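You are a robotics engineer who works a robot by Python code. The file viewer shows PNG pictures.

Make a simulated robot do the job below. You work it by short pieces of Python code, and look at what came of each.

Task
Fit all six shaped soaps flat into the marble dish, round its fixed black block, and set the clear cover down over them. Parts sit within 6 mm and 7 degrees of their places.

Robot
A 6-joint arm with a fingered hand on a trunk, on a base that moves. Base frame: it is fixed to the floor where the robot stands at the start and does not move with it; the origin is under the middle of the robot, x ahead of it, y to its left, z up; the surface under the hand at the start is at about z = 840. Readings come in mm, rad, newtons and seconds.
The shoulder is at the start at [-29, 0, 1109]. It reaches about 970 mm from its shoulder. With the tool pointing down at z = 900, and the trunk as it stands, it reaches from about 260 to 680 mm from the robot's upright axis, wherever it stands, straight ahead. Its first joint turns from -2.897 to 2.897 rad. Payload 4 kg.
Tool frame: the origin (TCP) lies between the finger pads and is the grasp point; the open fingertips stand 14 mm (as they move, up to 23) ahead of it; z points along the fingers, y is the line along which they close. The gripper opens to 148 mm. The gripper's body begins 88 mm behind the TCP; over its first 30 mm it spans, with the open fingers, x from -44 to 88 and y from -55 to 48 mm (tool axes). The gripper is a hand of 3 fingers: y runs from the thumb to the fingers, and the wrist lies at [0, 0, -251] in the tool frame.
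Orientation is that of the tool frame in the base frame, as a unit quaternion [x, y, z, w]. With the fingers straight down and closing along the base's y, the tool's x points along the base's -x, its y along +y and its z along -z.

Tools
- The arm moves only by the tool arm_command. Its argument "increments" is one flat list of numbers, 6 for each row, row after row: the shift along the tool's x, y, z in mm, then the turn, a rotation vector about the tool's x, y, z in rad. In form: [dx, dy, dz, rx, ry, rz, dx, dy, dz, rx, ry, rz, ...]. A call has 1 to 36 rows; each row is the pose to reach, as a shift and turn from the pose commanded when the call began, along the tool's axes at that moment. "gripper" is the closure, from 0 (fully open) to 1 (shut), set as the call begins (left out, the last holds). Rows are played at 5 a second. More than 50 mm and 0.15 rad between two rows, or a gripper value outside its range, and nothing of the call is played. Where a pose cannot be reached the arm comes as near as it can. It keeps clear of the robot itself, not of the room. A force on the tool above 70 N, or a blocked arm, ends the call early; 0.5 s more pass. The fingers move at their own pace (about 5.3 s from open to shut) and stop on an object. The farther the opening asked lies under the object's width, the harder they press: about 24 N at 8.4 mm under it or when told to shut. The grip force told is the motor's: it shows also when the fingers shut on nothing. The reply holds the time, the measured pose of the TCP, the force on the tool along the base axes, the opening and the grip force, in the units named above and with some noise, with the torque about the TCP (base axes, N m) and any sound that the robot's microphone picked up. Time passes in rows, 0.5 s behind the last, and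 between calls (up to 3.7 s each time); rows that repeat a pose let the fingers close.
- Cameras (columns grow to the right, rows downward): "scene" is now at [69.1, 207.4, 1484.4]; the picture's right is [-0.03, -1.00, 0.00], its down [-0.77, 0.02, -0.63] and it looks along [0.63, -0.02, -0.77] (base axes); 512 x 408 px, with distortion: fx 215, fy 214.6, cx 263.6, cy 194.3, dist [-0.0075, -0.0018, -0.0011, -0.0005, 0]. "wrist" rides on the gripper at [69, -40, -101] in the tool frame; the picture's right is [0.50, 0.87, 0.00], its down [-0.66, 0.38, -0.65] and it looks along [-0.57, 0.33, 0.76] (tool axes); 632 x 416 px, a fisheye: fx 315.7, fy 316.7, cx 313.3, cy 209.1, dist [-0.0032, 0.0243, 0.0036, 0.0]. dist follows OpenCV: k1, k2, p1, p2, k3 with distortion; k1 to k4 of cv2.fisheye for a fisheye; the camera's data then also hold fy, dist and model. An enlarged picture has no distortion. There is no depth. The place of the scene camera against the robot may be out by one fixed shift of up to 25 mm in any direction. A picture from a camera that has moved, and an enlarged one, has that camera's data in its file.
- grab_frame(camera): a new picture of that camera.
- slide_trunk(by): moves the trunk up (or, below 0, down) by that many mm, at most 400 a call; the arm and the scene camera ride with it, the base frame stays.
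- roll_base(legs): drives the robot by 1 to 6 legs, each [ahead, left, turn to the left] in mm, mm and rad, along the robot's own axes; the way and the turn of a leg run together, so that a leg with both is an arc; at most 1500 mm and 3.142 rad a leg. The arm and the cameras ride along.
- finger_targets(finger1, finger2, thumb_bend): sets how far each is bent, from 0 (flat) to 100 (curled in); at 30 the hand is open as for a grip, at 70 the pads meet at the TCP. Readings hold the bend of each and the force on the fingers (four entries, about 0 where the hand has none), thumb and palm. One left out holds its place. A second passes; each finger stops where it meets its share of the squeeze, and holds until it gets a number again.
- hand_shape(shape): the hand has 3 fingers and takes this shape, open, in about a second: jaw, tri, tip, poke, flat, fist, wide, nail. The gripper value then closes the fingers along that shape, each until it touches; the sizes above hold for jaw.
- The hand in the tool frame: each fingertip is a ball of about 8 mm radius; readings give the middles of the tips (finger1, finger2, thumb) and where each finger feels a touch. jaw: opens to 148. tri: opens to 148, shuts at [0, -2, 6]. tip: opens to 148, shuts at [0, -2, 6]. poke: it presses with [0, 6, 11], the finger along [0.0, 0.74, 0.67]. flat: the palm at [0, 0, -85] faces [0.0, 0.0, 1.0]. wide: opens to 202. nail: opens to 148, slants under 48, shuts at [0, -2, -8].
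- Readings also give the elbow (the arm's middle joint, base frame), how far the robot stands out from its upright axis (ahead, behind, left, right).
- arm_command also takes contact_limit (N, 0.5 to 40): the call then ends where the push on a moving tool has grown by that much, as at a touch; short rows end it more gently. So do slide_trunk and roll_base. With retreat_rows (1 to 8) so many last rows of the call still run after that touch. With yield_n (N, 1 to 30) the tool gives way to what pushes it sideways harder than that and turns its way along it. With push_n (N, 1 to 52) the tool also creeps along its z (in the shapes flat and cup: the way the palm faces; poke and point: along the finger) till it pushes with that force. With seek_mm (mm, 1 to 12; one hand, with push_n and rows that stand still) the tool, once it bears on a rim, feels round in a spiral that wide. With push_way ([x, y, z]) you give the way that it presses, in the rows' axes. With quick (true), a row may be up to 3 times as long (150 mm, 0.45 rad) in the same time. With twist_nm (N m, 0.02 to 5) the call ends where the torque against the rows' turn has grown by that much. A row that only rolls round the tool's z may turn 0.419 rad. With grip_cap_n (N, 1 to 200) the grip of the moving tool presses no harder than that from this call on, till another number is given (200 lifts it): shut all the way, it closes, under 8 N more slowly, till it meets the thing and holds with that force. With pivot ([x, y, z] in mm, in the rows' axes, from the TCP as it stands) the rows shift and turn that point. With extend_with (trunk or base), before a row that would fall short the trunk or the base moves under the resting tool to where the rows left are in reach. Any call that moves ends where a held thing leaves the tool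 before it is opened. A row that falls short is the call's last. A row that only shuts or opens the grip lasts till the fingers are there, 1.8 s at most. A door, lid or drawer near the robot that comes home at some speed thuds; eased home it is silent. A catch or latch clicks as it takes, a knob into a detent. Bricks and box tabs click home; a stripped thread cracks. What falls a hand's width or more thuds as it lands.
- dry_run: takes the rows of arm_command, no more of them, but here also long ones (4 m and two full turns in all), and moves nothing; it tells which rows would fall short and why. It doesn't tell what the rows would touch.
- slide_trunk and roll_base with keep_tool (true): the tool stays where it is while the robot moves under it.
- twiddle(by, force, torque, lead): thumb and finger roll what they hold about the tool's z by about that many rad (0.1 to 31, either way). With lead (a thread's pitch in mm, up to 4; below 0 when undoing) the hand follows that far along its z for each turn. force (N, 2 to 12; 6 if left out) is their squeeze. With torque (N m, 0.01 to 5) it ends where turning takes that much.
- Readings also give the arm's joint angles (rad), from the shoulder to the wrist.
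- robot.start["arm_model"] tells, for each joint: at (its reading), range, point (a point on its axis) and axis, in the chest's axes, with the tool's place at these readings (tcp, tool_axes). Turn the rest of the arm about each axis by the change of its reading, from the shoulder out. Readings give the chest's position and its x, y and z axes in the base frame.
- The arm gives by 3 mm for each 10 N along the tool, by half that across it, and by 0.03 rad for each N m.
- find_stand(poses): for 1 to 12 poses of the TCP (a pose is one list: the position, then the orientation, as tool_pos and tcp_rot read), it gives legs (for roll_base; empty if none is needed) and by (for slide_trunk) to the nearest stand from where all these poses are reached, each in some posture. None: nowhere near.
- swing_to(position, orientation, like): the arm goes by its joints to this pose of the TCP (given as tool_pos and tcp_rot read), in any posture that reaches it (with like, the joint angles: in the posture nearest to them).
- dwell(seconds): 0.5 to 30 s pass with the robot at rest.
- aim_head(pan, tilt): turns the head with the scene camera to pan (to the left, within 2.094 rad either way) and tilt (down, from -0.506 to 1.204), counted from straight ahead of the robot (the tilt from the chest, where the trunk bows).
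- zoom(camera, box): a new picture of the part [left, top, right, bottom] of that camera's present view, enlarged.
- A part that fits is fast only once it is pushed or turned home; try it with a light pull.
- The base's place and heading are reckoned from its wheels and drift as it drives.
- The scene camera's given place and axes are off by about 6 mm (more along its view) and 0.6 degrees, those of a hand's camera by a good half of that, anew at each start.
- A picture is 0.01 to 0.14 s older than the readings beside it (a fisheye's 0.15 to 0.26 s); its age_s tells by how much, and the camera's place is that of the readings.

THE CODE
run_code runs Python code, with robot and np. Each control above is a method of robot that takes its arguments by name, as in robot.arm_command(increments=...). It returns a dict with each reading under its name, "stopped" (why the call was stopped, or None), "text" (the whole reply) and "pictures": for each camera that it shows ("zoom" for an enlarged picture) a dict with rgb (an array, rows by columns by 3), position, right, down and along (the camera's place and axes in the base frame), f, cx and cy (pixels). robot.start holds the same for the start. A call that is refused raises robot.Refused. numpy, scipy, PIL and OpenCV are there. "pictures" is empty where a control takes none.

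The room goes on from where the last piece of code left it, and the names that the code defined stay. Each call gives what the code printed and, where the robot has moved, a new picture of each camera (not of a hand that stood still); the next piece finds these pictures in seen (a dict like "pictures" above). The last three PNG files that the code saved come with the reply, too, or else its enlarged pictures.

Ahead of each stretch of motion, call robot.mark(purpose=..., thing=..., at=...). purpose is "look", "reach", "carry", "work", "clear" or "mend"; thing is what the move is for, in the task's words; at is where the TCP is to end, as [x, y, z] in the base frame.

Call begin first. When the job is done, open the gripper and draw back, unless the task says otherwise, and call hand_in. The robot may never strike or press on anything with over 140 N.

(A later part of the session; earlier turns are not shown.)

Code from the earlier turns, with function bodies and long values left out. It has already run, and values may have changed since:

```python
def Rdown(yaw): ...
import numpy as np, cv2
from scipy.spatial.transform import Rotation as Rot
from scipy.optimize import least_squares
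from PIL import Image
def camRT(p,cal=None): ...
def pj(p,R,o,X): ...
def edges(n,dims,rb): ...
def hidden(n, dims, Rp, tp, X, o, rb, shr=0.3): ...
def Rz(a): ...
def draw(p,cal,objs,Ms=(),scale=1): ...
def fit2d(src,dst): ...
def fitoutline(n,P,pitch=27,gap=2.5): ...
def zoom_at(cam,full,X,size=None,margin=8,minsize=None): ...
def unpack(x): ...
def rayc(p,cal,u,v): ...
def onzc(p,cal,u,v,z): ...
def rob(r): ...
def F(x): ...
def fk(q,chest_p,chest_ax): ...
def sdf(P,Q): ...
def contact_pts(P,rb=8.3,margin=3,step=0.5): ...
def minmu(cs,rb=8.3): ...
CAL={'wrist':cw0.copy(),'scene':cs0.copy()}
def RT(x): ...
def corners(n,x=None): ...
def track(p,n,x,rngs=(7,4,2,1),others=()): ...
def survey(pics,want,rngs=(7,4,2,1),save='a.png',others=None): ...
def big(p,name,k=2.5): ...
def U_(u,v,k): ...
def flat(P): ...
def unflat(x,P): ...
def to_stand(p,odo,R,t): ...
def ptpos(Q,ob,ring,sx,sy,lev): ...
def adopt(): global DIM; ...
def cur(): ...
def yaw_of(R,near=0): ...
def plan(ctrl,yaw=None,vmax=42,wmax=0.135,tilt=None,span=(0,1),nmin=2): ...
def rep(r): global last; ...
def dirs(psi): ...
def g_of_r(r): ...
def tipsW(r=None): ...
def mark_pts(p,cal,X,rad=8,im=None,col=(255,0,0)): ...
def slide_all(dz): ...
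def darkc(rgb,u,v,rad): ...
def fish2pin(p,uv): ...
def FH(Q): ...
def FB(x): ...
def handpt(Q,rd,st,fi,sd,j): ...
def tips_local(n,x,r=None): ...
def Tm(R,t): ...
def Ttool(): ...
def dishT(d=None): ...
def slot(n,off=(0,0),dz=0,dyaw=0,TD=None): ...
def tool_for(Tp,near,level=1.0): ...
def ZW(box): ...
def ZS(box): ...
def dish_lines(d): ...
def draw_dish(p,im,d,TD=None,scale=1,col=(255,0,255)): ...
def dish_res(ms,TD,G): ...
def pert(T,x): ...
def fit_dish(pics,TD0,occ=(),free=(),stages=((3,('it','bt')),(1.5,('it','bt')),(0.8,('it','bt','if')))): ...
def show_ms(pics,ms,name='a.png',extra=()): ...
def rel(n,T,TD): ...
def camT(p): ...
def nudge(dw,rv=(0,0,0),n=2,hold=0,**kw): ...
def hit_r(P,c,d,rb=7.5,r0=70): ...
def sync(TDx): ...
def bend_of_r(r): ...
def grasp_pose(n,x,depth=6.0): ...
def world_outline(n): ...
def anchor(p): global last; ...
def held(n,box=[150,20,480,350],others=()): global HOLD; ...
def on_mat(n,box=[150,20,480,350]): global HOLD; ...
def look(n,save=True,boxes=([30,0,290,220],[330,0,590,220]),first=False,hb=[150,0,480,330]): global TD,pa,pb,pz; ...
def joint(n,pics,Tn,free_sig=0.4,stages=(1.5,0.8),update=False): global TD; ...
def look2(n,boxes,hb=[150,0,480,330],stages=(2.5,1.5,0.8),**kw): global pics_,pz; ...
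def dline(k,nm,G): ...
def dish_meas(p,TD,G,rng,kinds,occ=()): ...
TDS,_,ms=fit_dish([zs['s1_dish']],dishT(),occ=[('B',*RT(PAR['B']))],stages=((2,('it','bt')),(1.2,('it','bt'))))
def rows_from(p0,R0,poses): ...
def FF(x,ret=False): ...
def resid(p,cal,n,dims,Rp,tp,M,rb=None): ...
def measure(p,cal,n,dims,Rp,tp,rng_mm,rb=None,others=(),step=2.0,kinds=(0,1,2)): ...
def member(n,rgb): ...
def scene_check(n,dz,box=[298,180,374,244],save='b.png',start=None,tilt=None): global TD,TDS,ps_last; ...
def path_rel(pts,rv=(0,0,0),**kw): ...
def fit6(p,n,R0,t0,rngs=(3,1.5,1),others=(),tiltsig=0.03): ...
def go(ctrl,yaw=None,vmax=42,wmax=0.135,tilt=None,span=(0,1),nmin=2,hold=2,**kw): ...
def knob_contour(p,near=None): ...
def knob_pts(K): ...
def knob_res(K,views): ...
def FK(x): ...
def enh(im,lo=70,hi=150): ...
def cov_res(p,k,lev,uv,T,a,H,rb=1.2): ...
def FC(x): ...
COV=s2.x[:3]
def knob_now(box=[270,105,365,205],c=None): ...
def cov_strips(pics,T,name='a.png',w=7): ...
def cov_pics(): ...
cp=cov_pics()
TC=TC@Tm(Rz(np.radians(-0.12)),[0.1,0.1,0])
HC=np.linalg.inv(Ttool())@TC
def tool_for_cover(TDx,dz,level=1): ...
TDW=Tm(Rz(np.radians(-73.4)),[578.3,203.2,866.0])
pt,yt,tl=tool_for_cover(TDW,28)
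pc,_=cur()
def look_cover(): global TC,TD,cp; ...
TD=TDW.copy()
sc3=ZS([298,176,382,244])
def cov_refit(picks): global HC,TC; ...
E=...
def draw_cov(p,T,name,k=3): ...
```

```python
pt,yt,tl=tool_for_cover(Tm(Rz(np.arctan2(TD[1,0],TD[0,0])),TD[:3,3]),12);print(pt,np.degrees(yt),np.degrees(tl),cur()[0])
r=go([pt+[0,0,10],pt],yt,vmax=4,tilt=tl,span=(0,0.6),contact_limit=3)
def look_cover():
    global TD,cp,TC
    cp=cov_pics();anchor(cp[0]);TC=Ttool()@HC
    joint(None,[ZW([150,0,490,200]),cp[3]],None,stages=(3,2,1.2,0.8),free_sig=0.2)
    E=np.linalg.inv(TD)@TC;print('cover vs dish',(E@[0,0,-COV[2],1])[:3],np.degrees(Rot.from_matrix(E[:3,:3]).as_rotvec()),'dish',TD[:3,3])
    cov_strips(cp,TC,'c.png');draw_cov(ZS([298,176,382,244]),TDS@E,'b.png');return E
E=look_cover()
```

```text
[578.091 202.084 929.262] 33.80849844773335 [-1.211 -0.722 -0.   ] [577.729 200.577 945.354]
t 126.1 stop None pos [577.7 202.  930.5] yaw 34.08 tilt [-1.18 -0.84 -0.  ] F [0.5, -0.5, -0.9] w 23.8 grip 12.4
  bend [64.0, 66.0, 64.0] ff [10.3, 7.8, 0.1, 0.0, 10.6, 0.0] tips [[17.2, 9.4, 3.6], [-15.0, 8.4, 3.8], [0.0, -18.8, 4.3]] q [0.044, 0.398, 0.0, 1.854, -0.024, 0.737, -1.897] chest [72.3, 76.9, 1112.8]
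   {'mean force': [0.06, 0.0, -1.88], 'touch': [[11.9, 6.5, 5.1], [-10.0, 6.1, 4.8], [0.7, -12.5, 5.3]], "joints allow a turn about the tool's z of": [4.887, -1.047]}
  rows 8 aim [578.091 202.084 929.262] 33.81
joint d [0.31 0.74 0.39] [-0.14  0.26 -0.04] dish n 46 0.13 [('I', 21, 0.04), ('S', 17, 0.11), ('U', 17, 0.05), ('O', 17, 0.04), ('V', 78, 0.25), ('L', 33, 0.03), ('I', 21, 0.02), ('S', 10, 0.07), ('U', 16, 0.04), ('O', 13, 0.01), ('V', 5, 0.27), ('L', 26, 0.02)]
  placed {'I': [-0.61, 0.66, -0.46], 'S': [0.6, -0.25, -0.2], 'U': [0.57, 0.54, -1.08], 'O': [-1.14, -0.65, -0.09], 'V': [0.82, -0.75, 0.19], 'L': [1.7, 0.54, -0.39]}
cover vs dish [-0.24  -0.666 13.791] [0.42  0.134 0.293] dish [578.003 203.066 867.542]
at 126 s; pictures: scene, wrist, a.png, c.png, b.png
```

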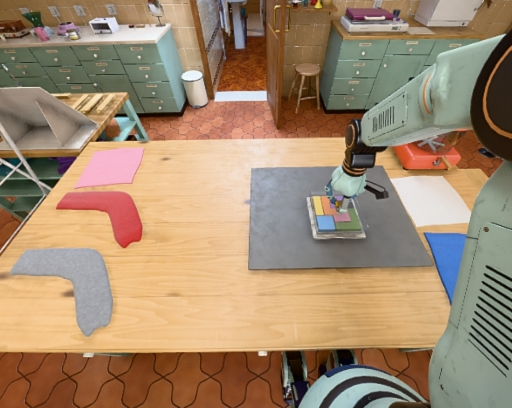

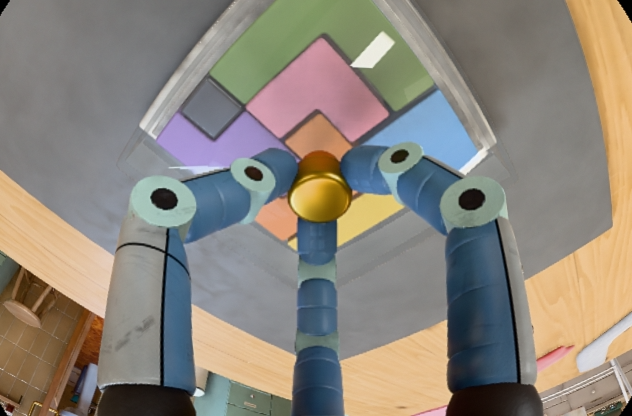

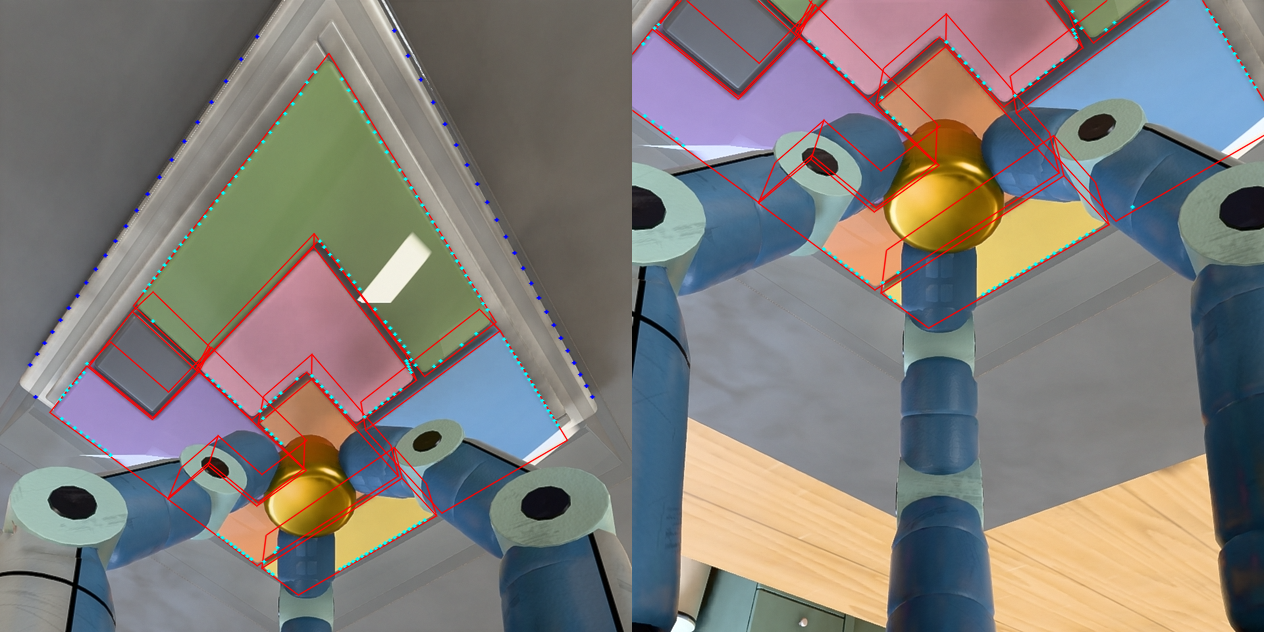

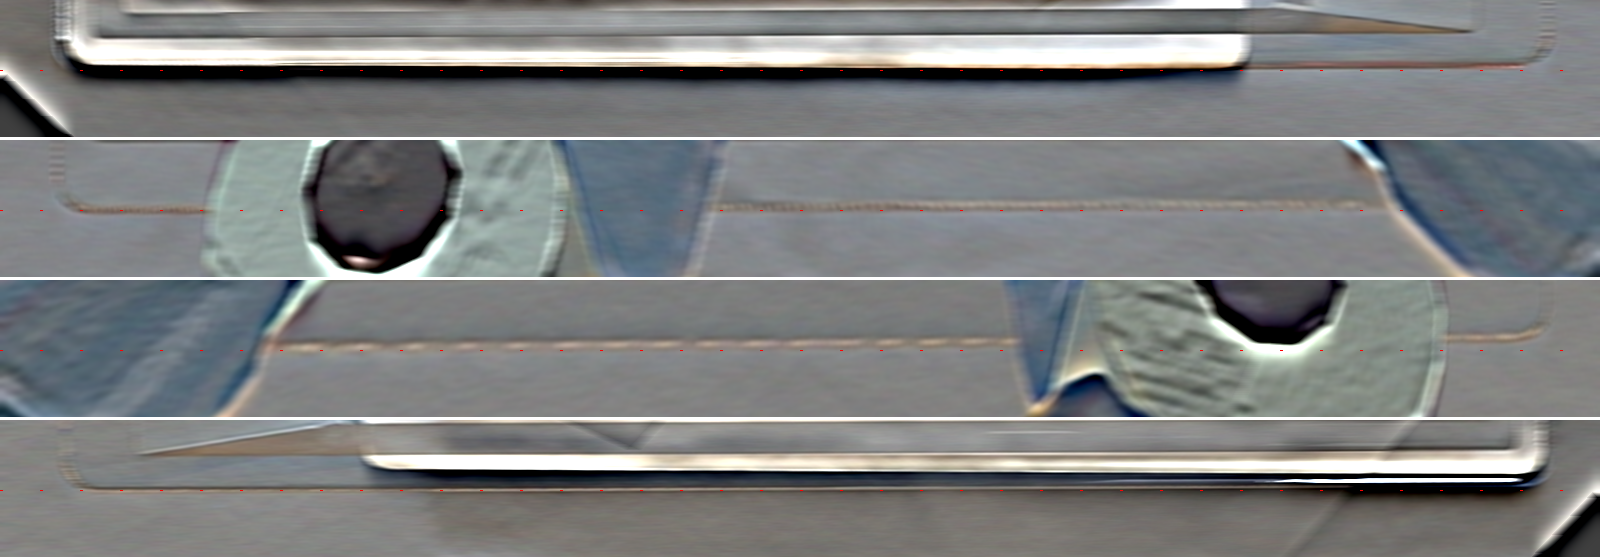

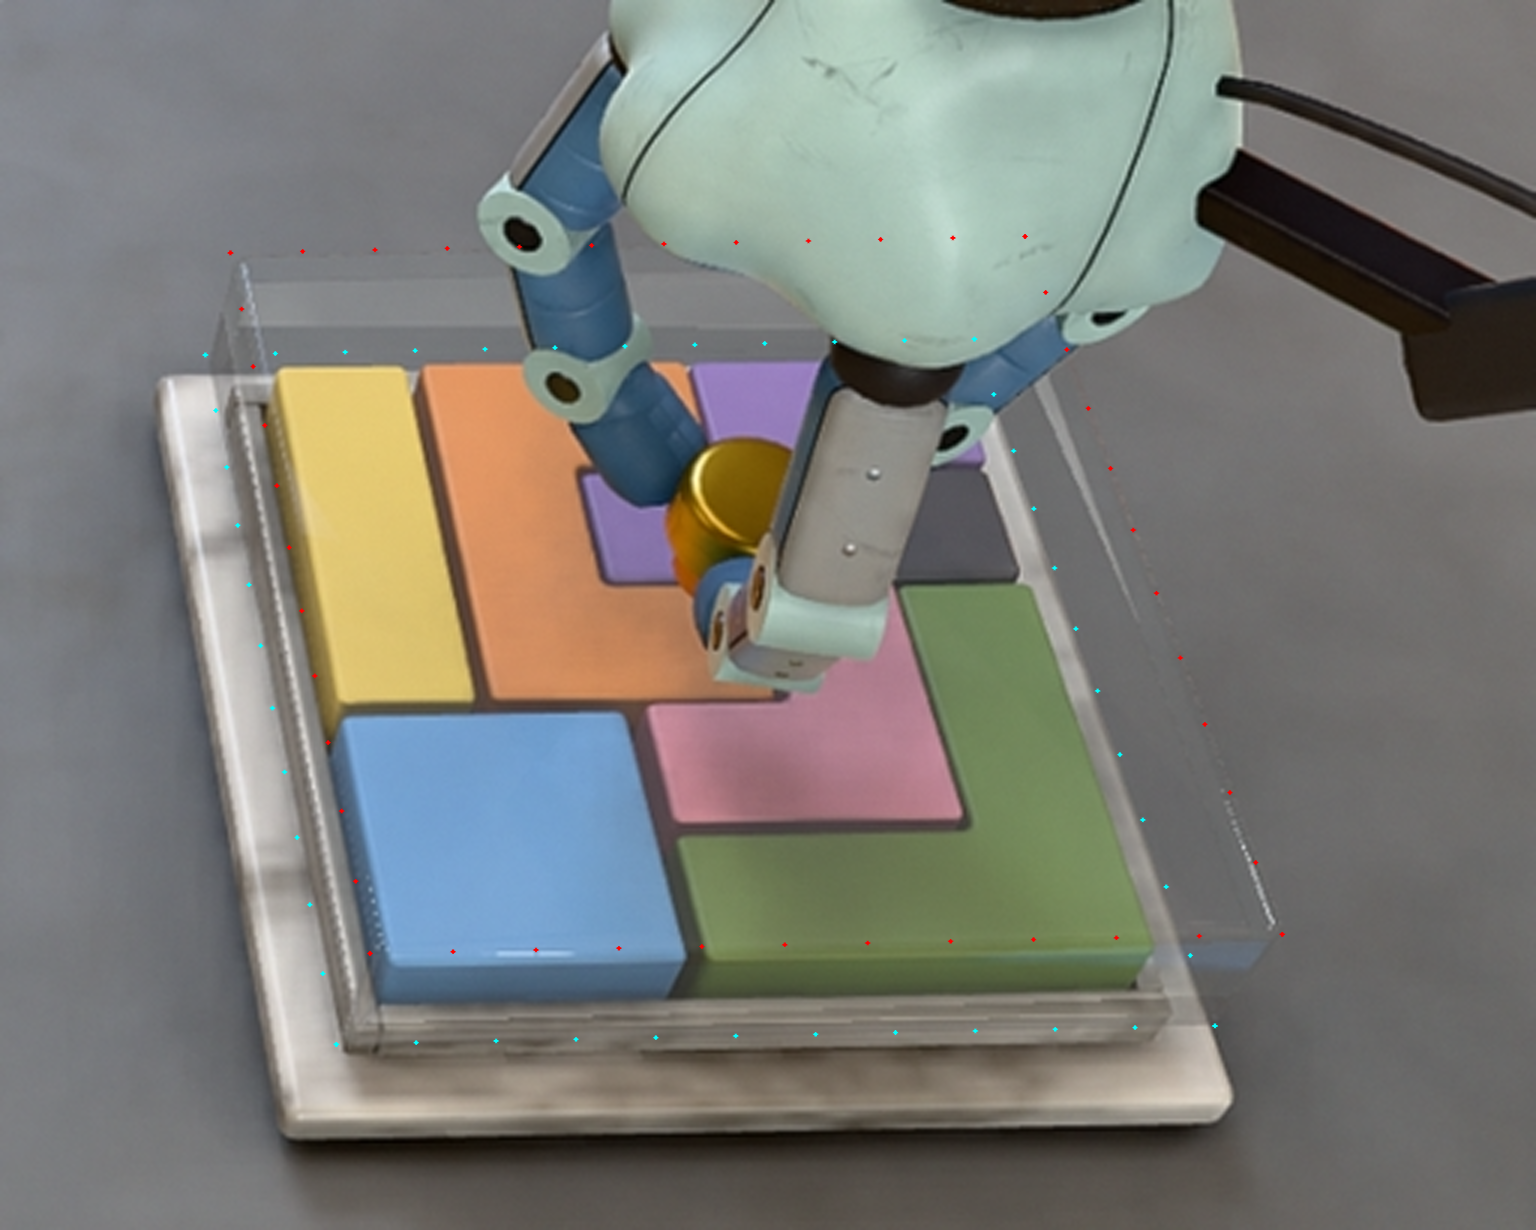

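```python
RD=Rz(np.arctan2(TD[1,0],TD[0,0]))
pts=[[.1,.4,-1],[.1,.7,-2.6]]+[[.1,.7,-z] for z in (4.5,6.5,8.5,10.5,12.2,13.5,14.6,15.6,16.5)]
r=path_rel([RD@v for v in pts+pts[-1:]],rv=RD@np.radians([-0.2,0,-0.45]),contact_limit=5)
E=look_cover()
```

```text
t 129.1 stop stopped in row 12: the force on the tool changed by as much as was asked; the commanded pose now lies on the row's line, as far along as the tool got pos [577.8 203.5 916.4] yaw 33.61 tilt [-1.18 -0.84  0.  ] F [-0.4, 0.2, -1.1] w 24.1 grip 12.3
  bend [64.0, 66.0, 64.0] ff [10.7, 7.3, 0.0, 0.1, 11.2, 0.0] tips [[17.2, 9.4, 3.6], [-15.0, 8.4, 3.8], [0.0, -18.8, 4.3]] q [0.042, 0.424, 0.0, 1.857, -0.024, 0.705, -1.885] chest [72.2, 76.9, 1112.8]
   {'touch': [[12.3, 5.5, 5.8], [-9.6, 6.1, 4.6], [1.3, -12.5, 4.8]], "joints allow a turn about the tool's z of": [4.887, -1.047], 'stopped in row 12': "the force on the tool changed by as much as was asked; the commanded pose now lies on the row's line, as far along as the tool got"}
joint d [-0.09  0.59 -2.02] [-0.14  0.21  0.13] dish n 44 0.13 [('I', 23, 0.03), ('S', 18, 0.04), ('U', 16, 0.02), ('O', 26, 0.08), ('V', 79, 0.25), ('L', 28, 0.03), ('I', 25, 0.01), ('S', 5, 0.06), ('U', 17, 0.03), ('O', 12, 0.02), ('V', 11, 0.03), ('L', 25, 0.05)]
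  placed {'I': [-0.66, 0.7, -0.56], 'S': [0.66, -0.21, -0.24], 'U': [0.63, 0.63, -0.79], 'O': [-1.13, -0.73, 0.07], 'V': [0.77, -0.75, 0.27], 'L': [1.59, 0.55, -0.38]}
cover vs dish [-0.953  0.425 -0.401] [ 0.299  0.092 -0.26 ] dish [577.909 203.657 865.521]
at 129 s; pictures: scene, wrist, a.png, c.png, b.png
```

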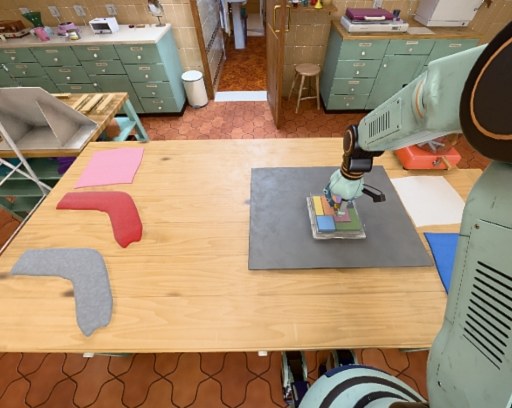

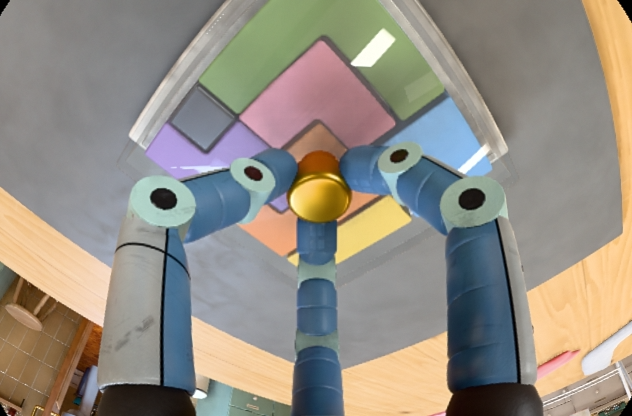

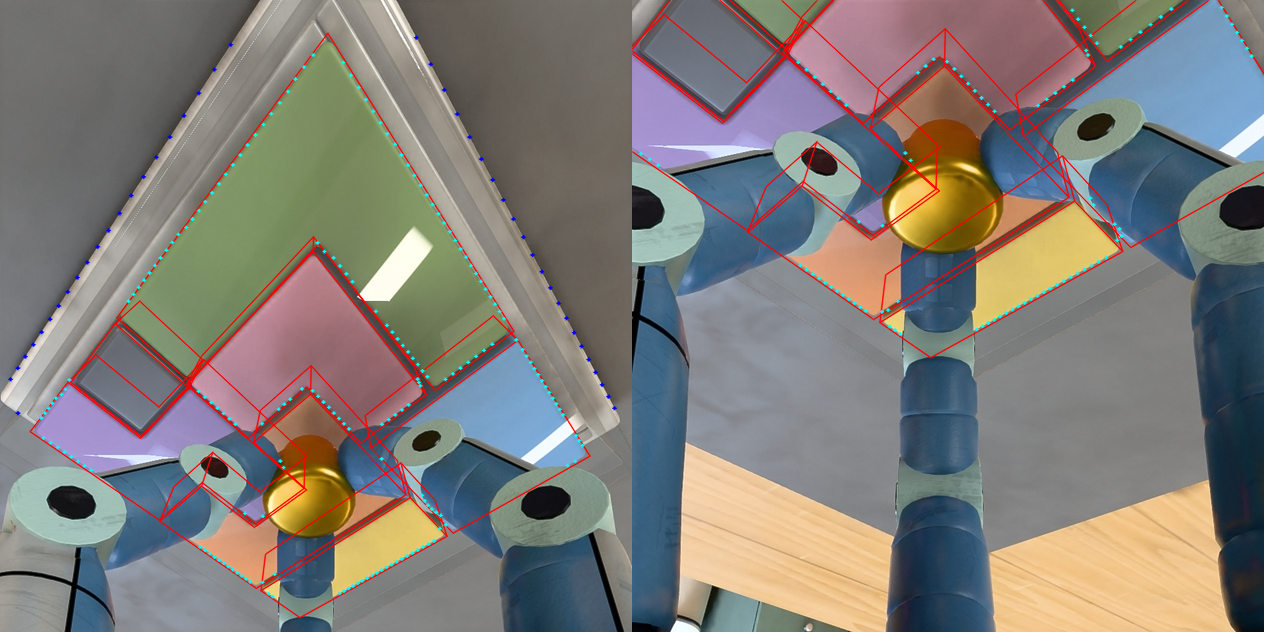

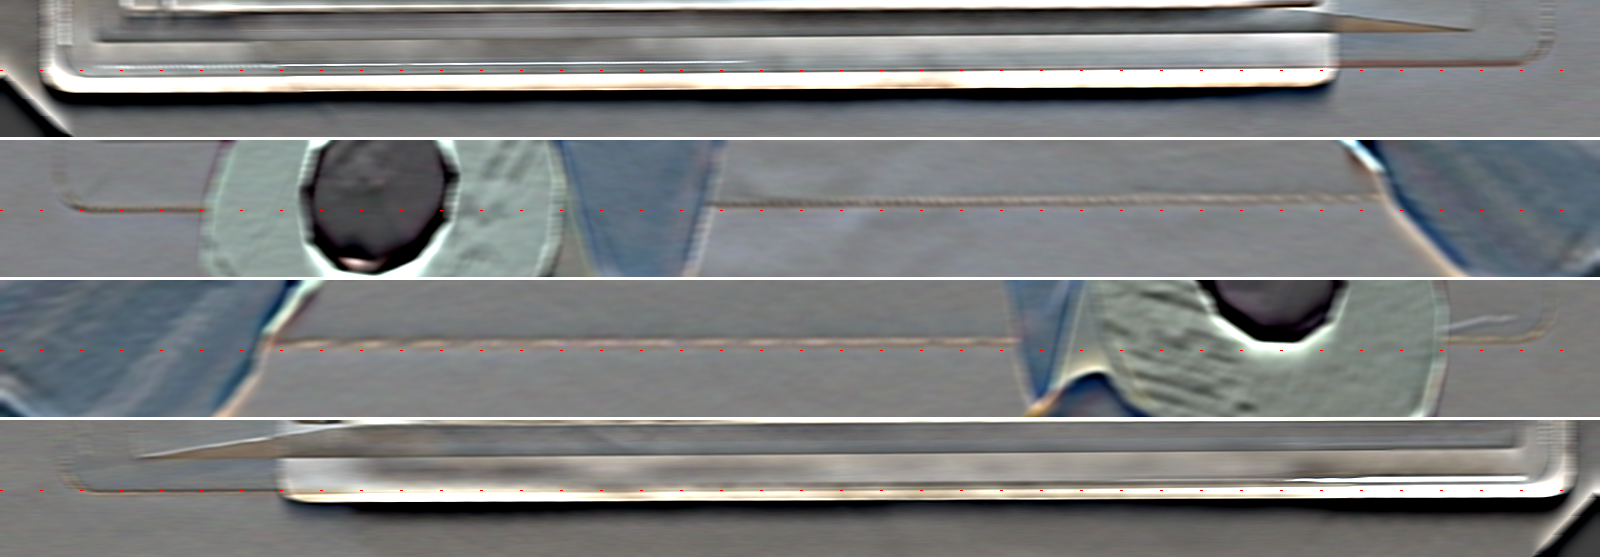

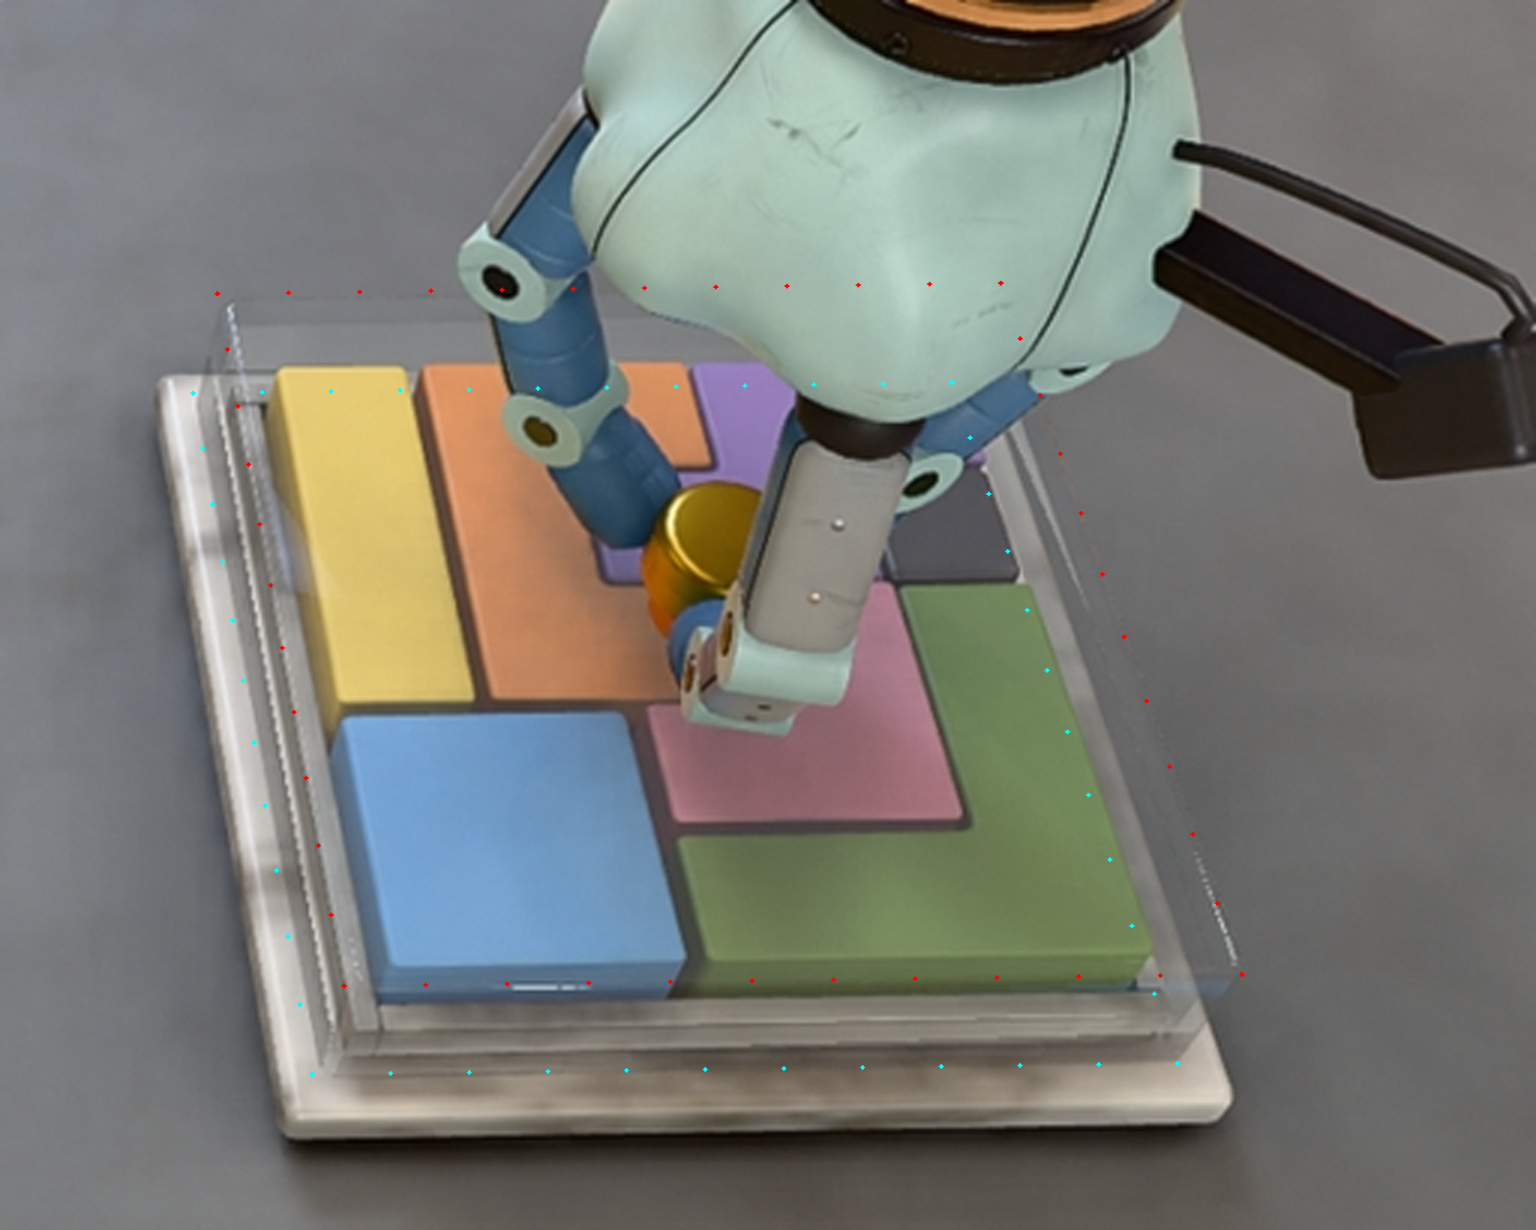

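```python
pc,_=cur()
robot.mark(purpose='clear',thing='clear cover',at=[520,90,1060])
r=robot.arm_command(increments=[0]*6,gripper=g_of_r(30));rep(r)
print(r['text'])
```

```text
t 130.2 stop None pos [577.8 203.5 916.4] yaw 33.61 tilt [-1.18 -0.84  0.  ] F [-0.4, -0.8, 0.7] w 45.1 grip 0.0
  bend [58.0, 58.0, 58.0] ff [0.0, 0.1, 0.0, 0.0, 0.1, 0.0] tips [[26.4, 15.1, 5.1], [-26.9, 15.0, 6.6], [0.6, -31.0, 6.2]] q [0.042, 0.426, 0.0, 1.855, -0.026, 0.705, -1.885] chest [72.2, 76.9, 1112.8]
   {'mean force': [-0.1, -0.15, 0.08], "joints allow a turn about the tool's z of": [4.887, -1.047]}
time_s: 130.2
tool_pos: [577.8, 203.5, 916.4]
tcp_rot: [-0.289, 0.957, -0.012, 0.004]
ft_force: [-0.4, -0.8, 0.7]
mean force: [-0.1, -0.15, 0.08]
moment: [-0.02, -0.01, 0.01]
gripper_width: 45.1
finger_force: 0.0
shape: jaw
bend: [58.0, 58.0, 58.0]
finger forces: [0.0, 0.1, 0.0, 0.0, 0.1, 0.0]
fingertips: [[26.4, 15.1, 5.1], [-26.9, 15.0, 6.6], [0.6, -31.0, 6.2]]
joint angles: [0.042, 0.426, 0.0, 1.855, -0.026, 0.705, -1.885]
elbow: [329.6, 146.8, 1401.7]
joints allow a turn about the tool's z of: [4.887, -1.047]
trunk travel left (down, up): [-260.0, 57.0]
robot x, y, heading: [131.3, 93.4, 0.299]
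stands out: [516.0, 288.0, 337.0, 260.0]
chest position: [72.2, 76.9, 1112.8]
chest axes: [[0.9467, 0.2867, -0.1467], [-0.2899, 0.9571, 0.0], [0.1404, 0.0425, 0.9892]]
head pan, tilt: [-0.026, 0.887]
at 130 s; pictures: scene, wrist
```

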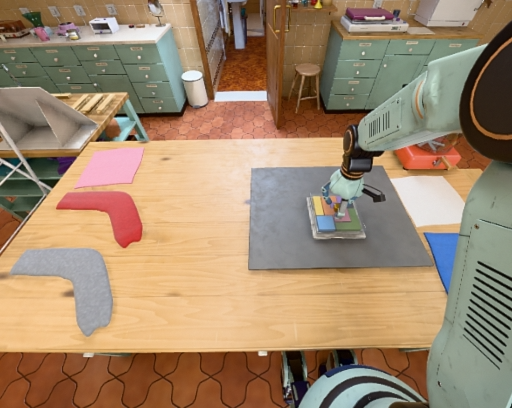

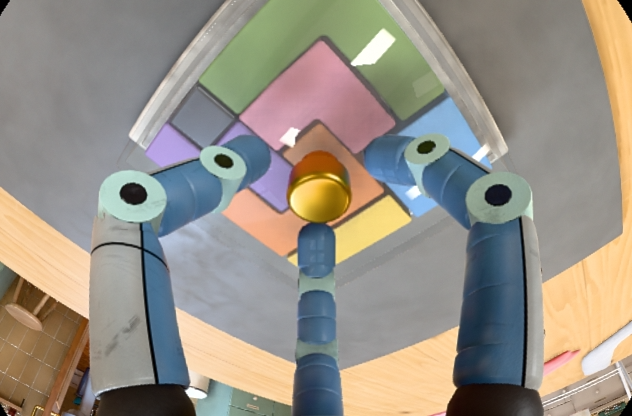

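```python
pc,_=cur()
r=go([pc+[0,0,90],[520,90,1060]],gripper=0,hold=0)
try: rep(r)
except Exception as e: print(e)
p=ZS([298,176,382,244]); big(p,'b.png',3)
draw_cov(p,TDS@Tm(np.eye(3),[0,0,COV[2]]),'a.png')
```

```text
t 132.1 stop None pos [ 518.9   89.7 1059.6] yaw 33.61 tilt [-0.11 -0.03  0.  ] F [0.7, 0.3, -0.4] w 146.8 grip 0.0
  bend [30.0, 30.0, 30.0] ff [0.0, 0.0, 0.0, 0.0, 0.0, 0.0] tips [[71.4, 41.6, 6.0], [-70.7, 41.1, 5.7], [0.6, -82.1, 6.0]] q [0.309, 0.052, 0.0, 1.963, 0.051, 0.986, -2.197] chest [72.2, 76.9, 1112.8]
   {"joints allow a turn about the tool's z of": [5.061, -0.698]}
  rows 7 aim [ 520   90 1060] 33.61
t 132.1 stop None pos [ 518.9   89.7 1059.6] yaw 33.61 tilt [-0.11 -0.03  0.  ] F [0.7, 0.3, -0.4] w 146.8 grip 0.0
  bend [30.0, 30.0, 30.0] ff [0.0, 0.0, 0.0, 0.0, 0.0, 0.0] tips [[71.4, 41.6, 6.0], [-70.7, 41.1, 5.7], [0.6, -82.1, 6.0]] q [0.309, 0.052, 0.0, 1.963, 0.051, 0.986, -2.197] chest [72.2, 76.9, 1112.8]
   {"joints allow a turn about the tool's z of": [5.061, -0.698]}
at 132 s; pictures: scene, wrist, b.png, a.png
```

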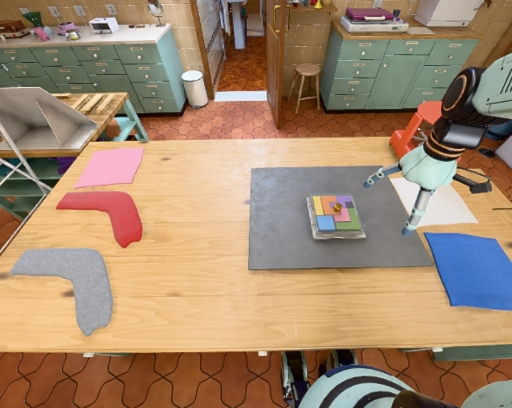

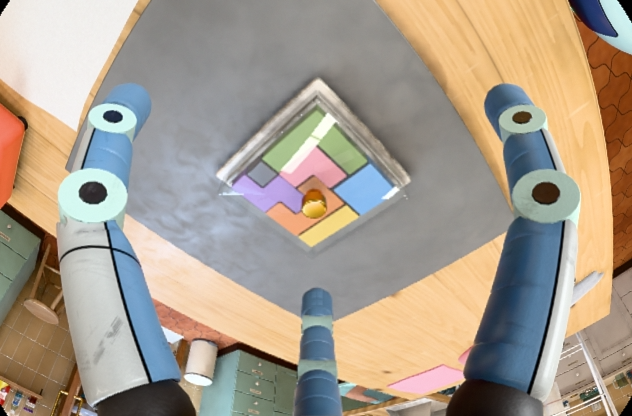

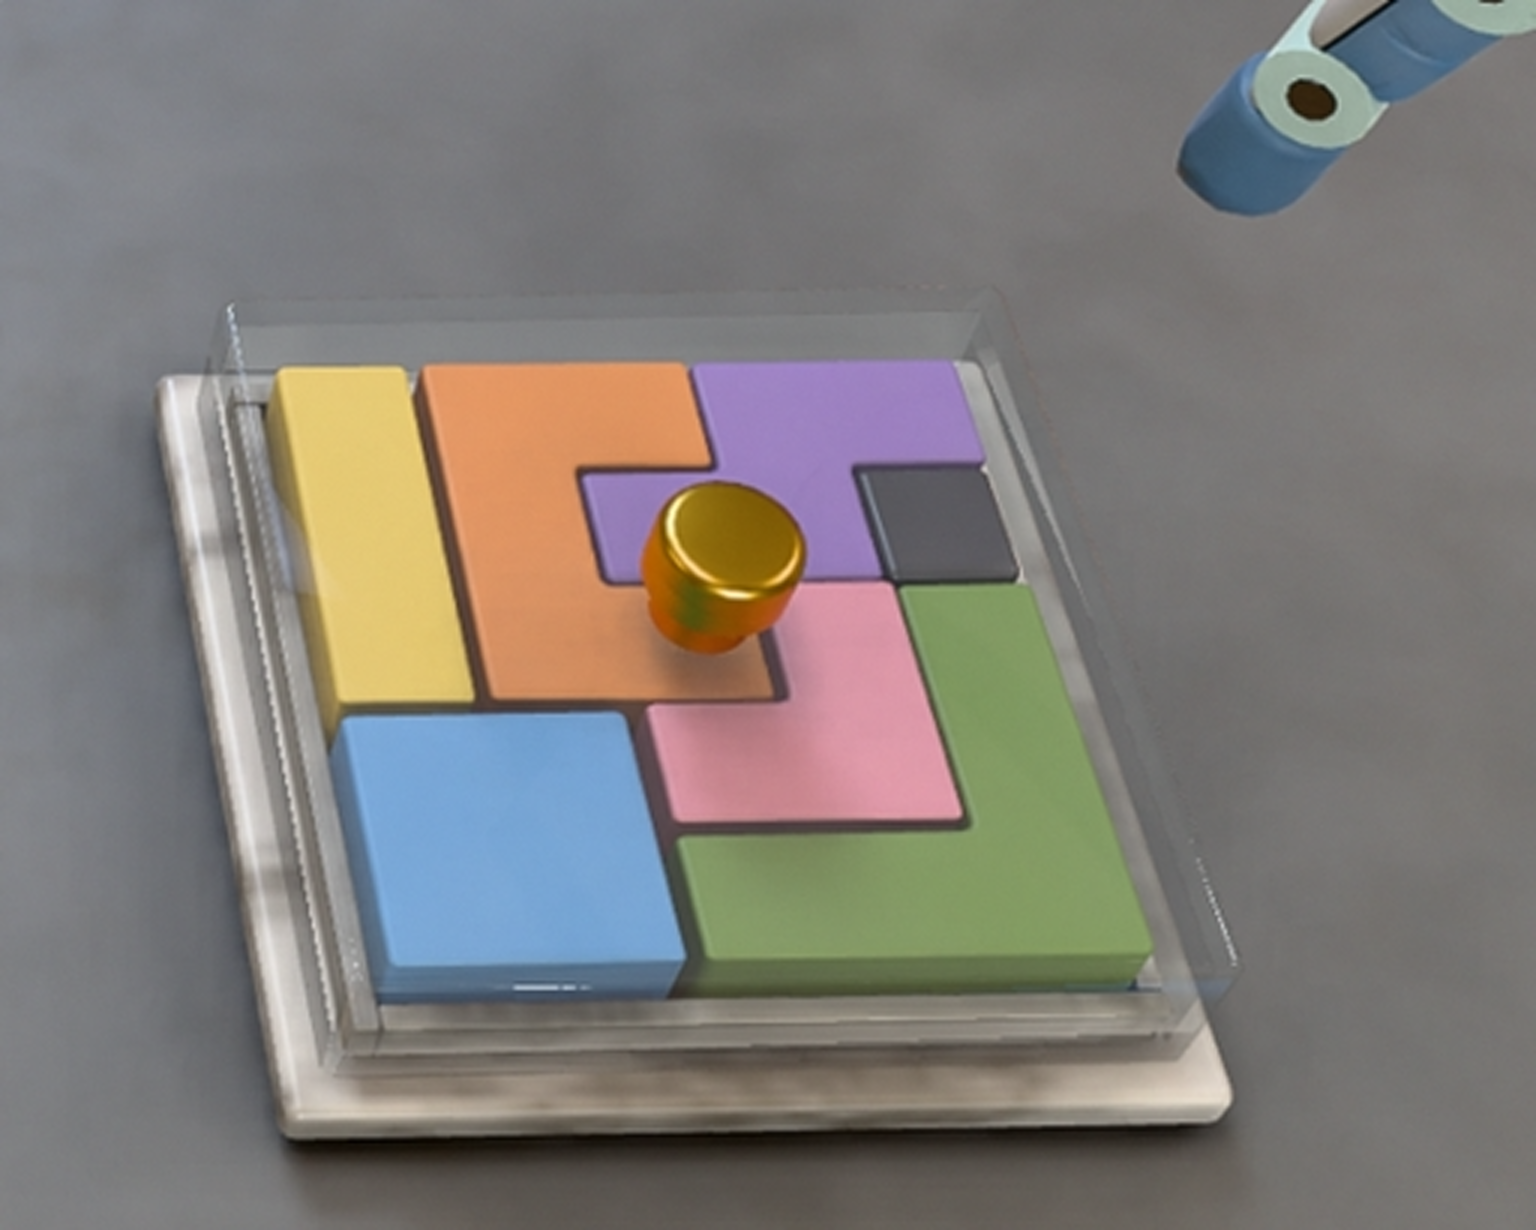

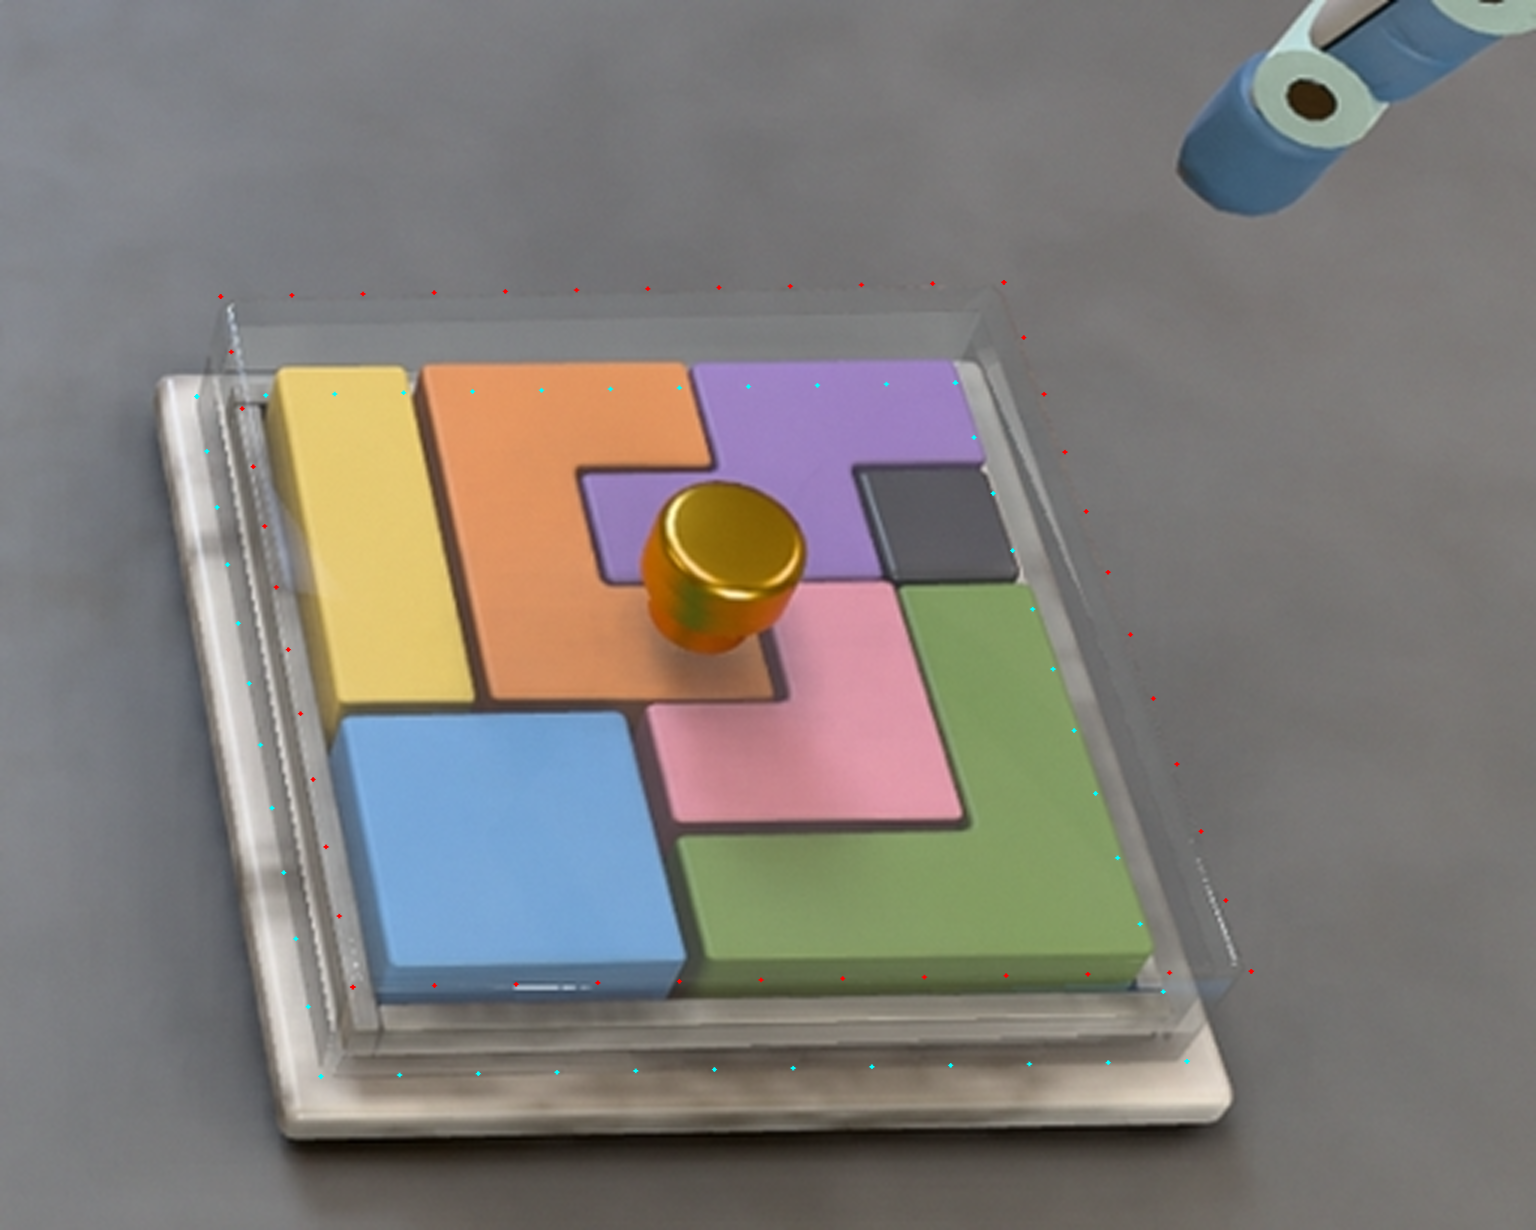

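```python
p=ZW([205,66,425,262]); big(p,'c.png',2)
```

```text
at 132 s; pictures: c.png
```

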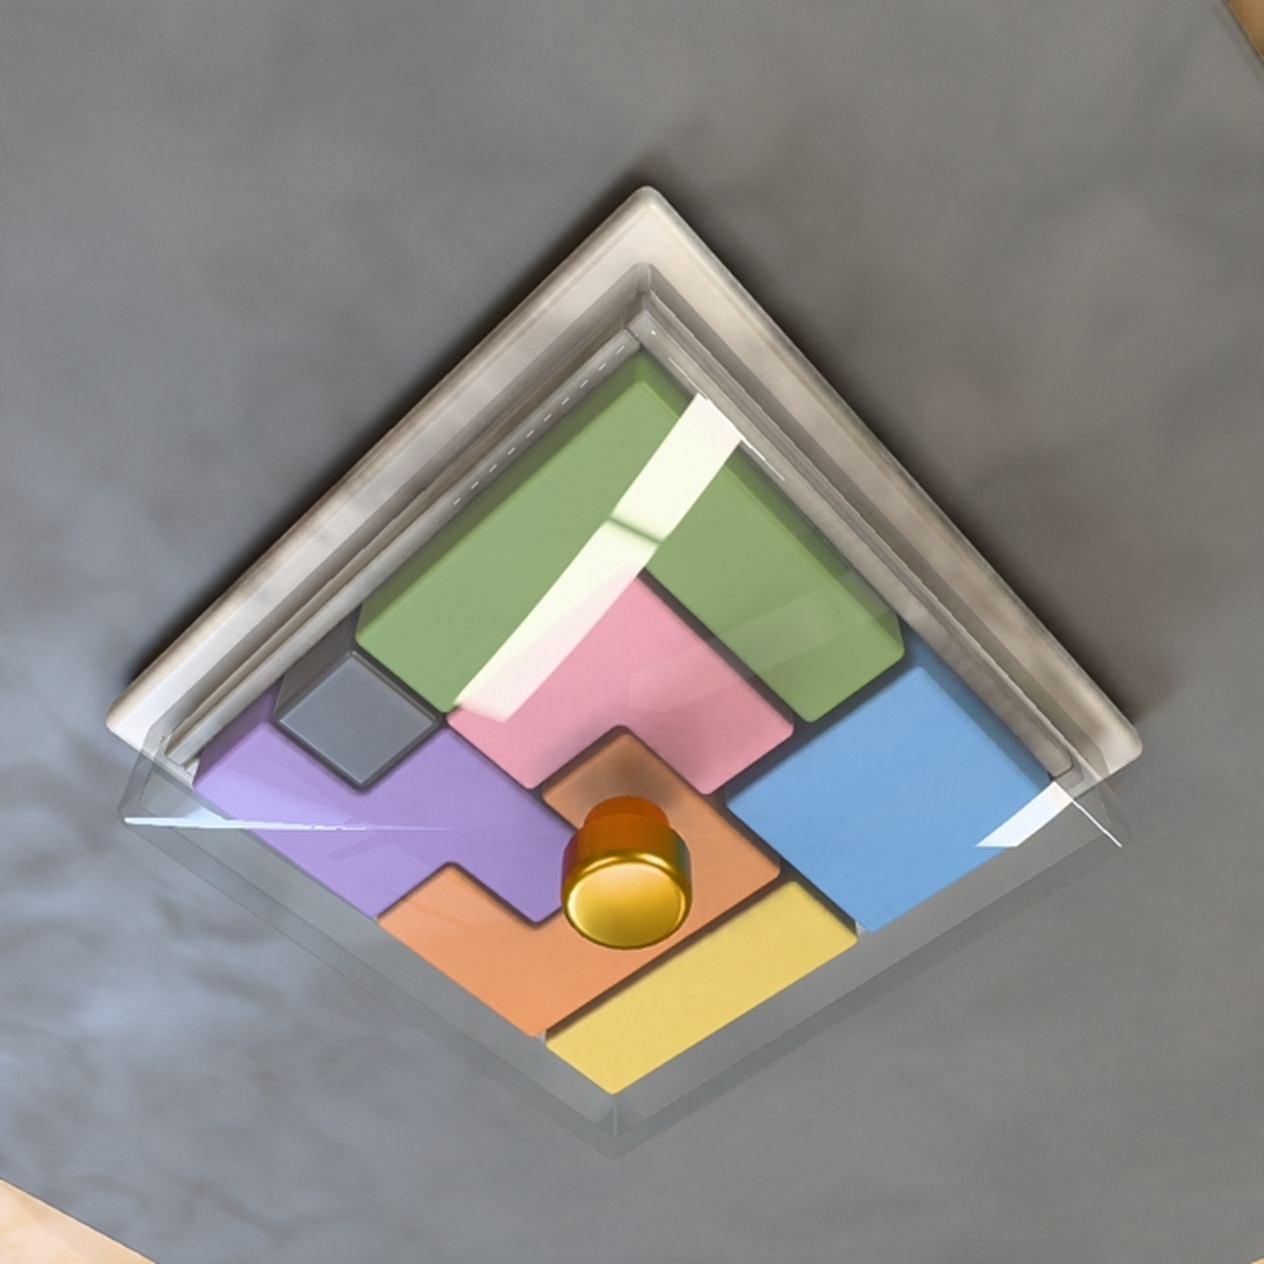

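Request:
hand_in()

```text
Handed in.
```

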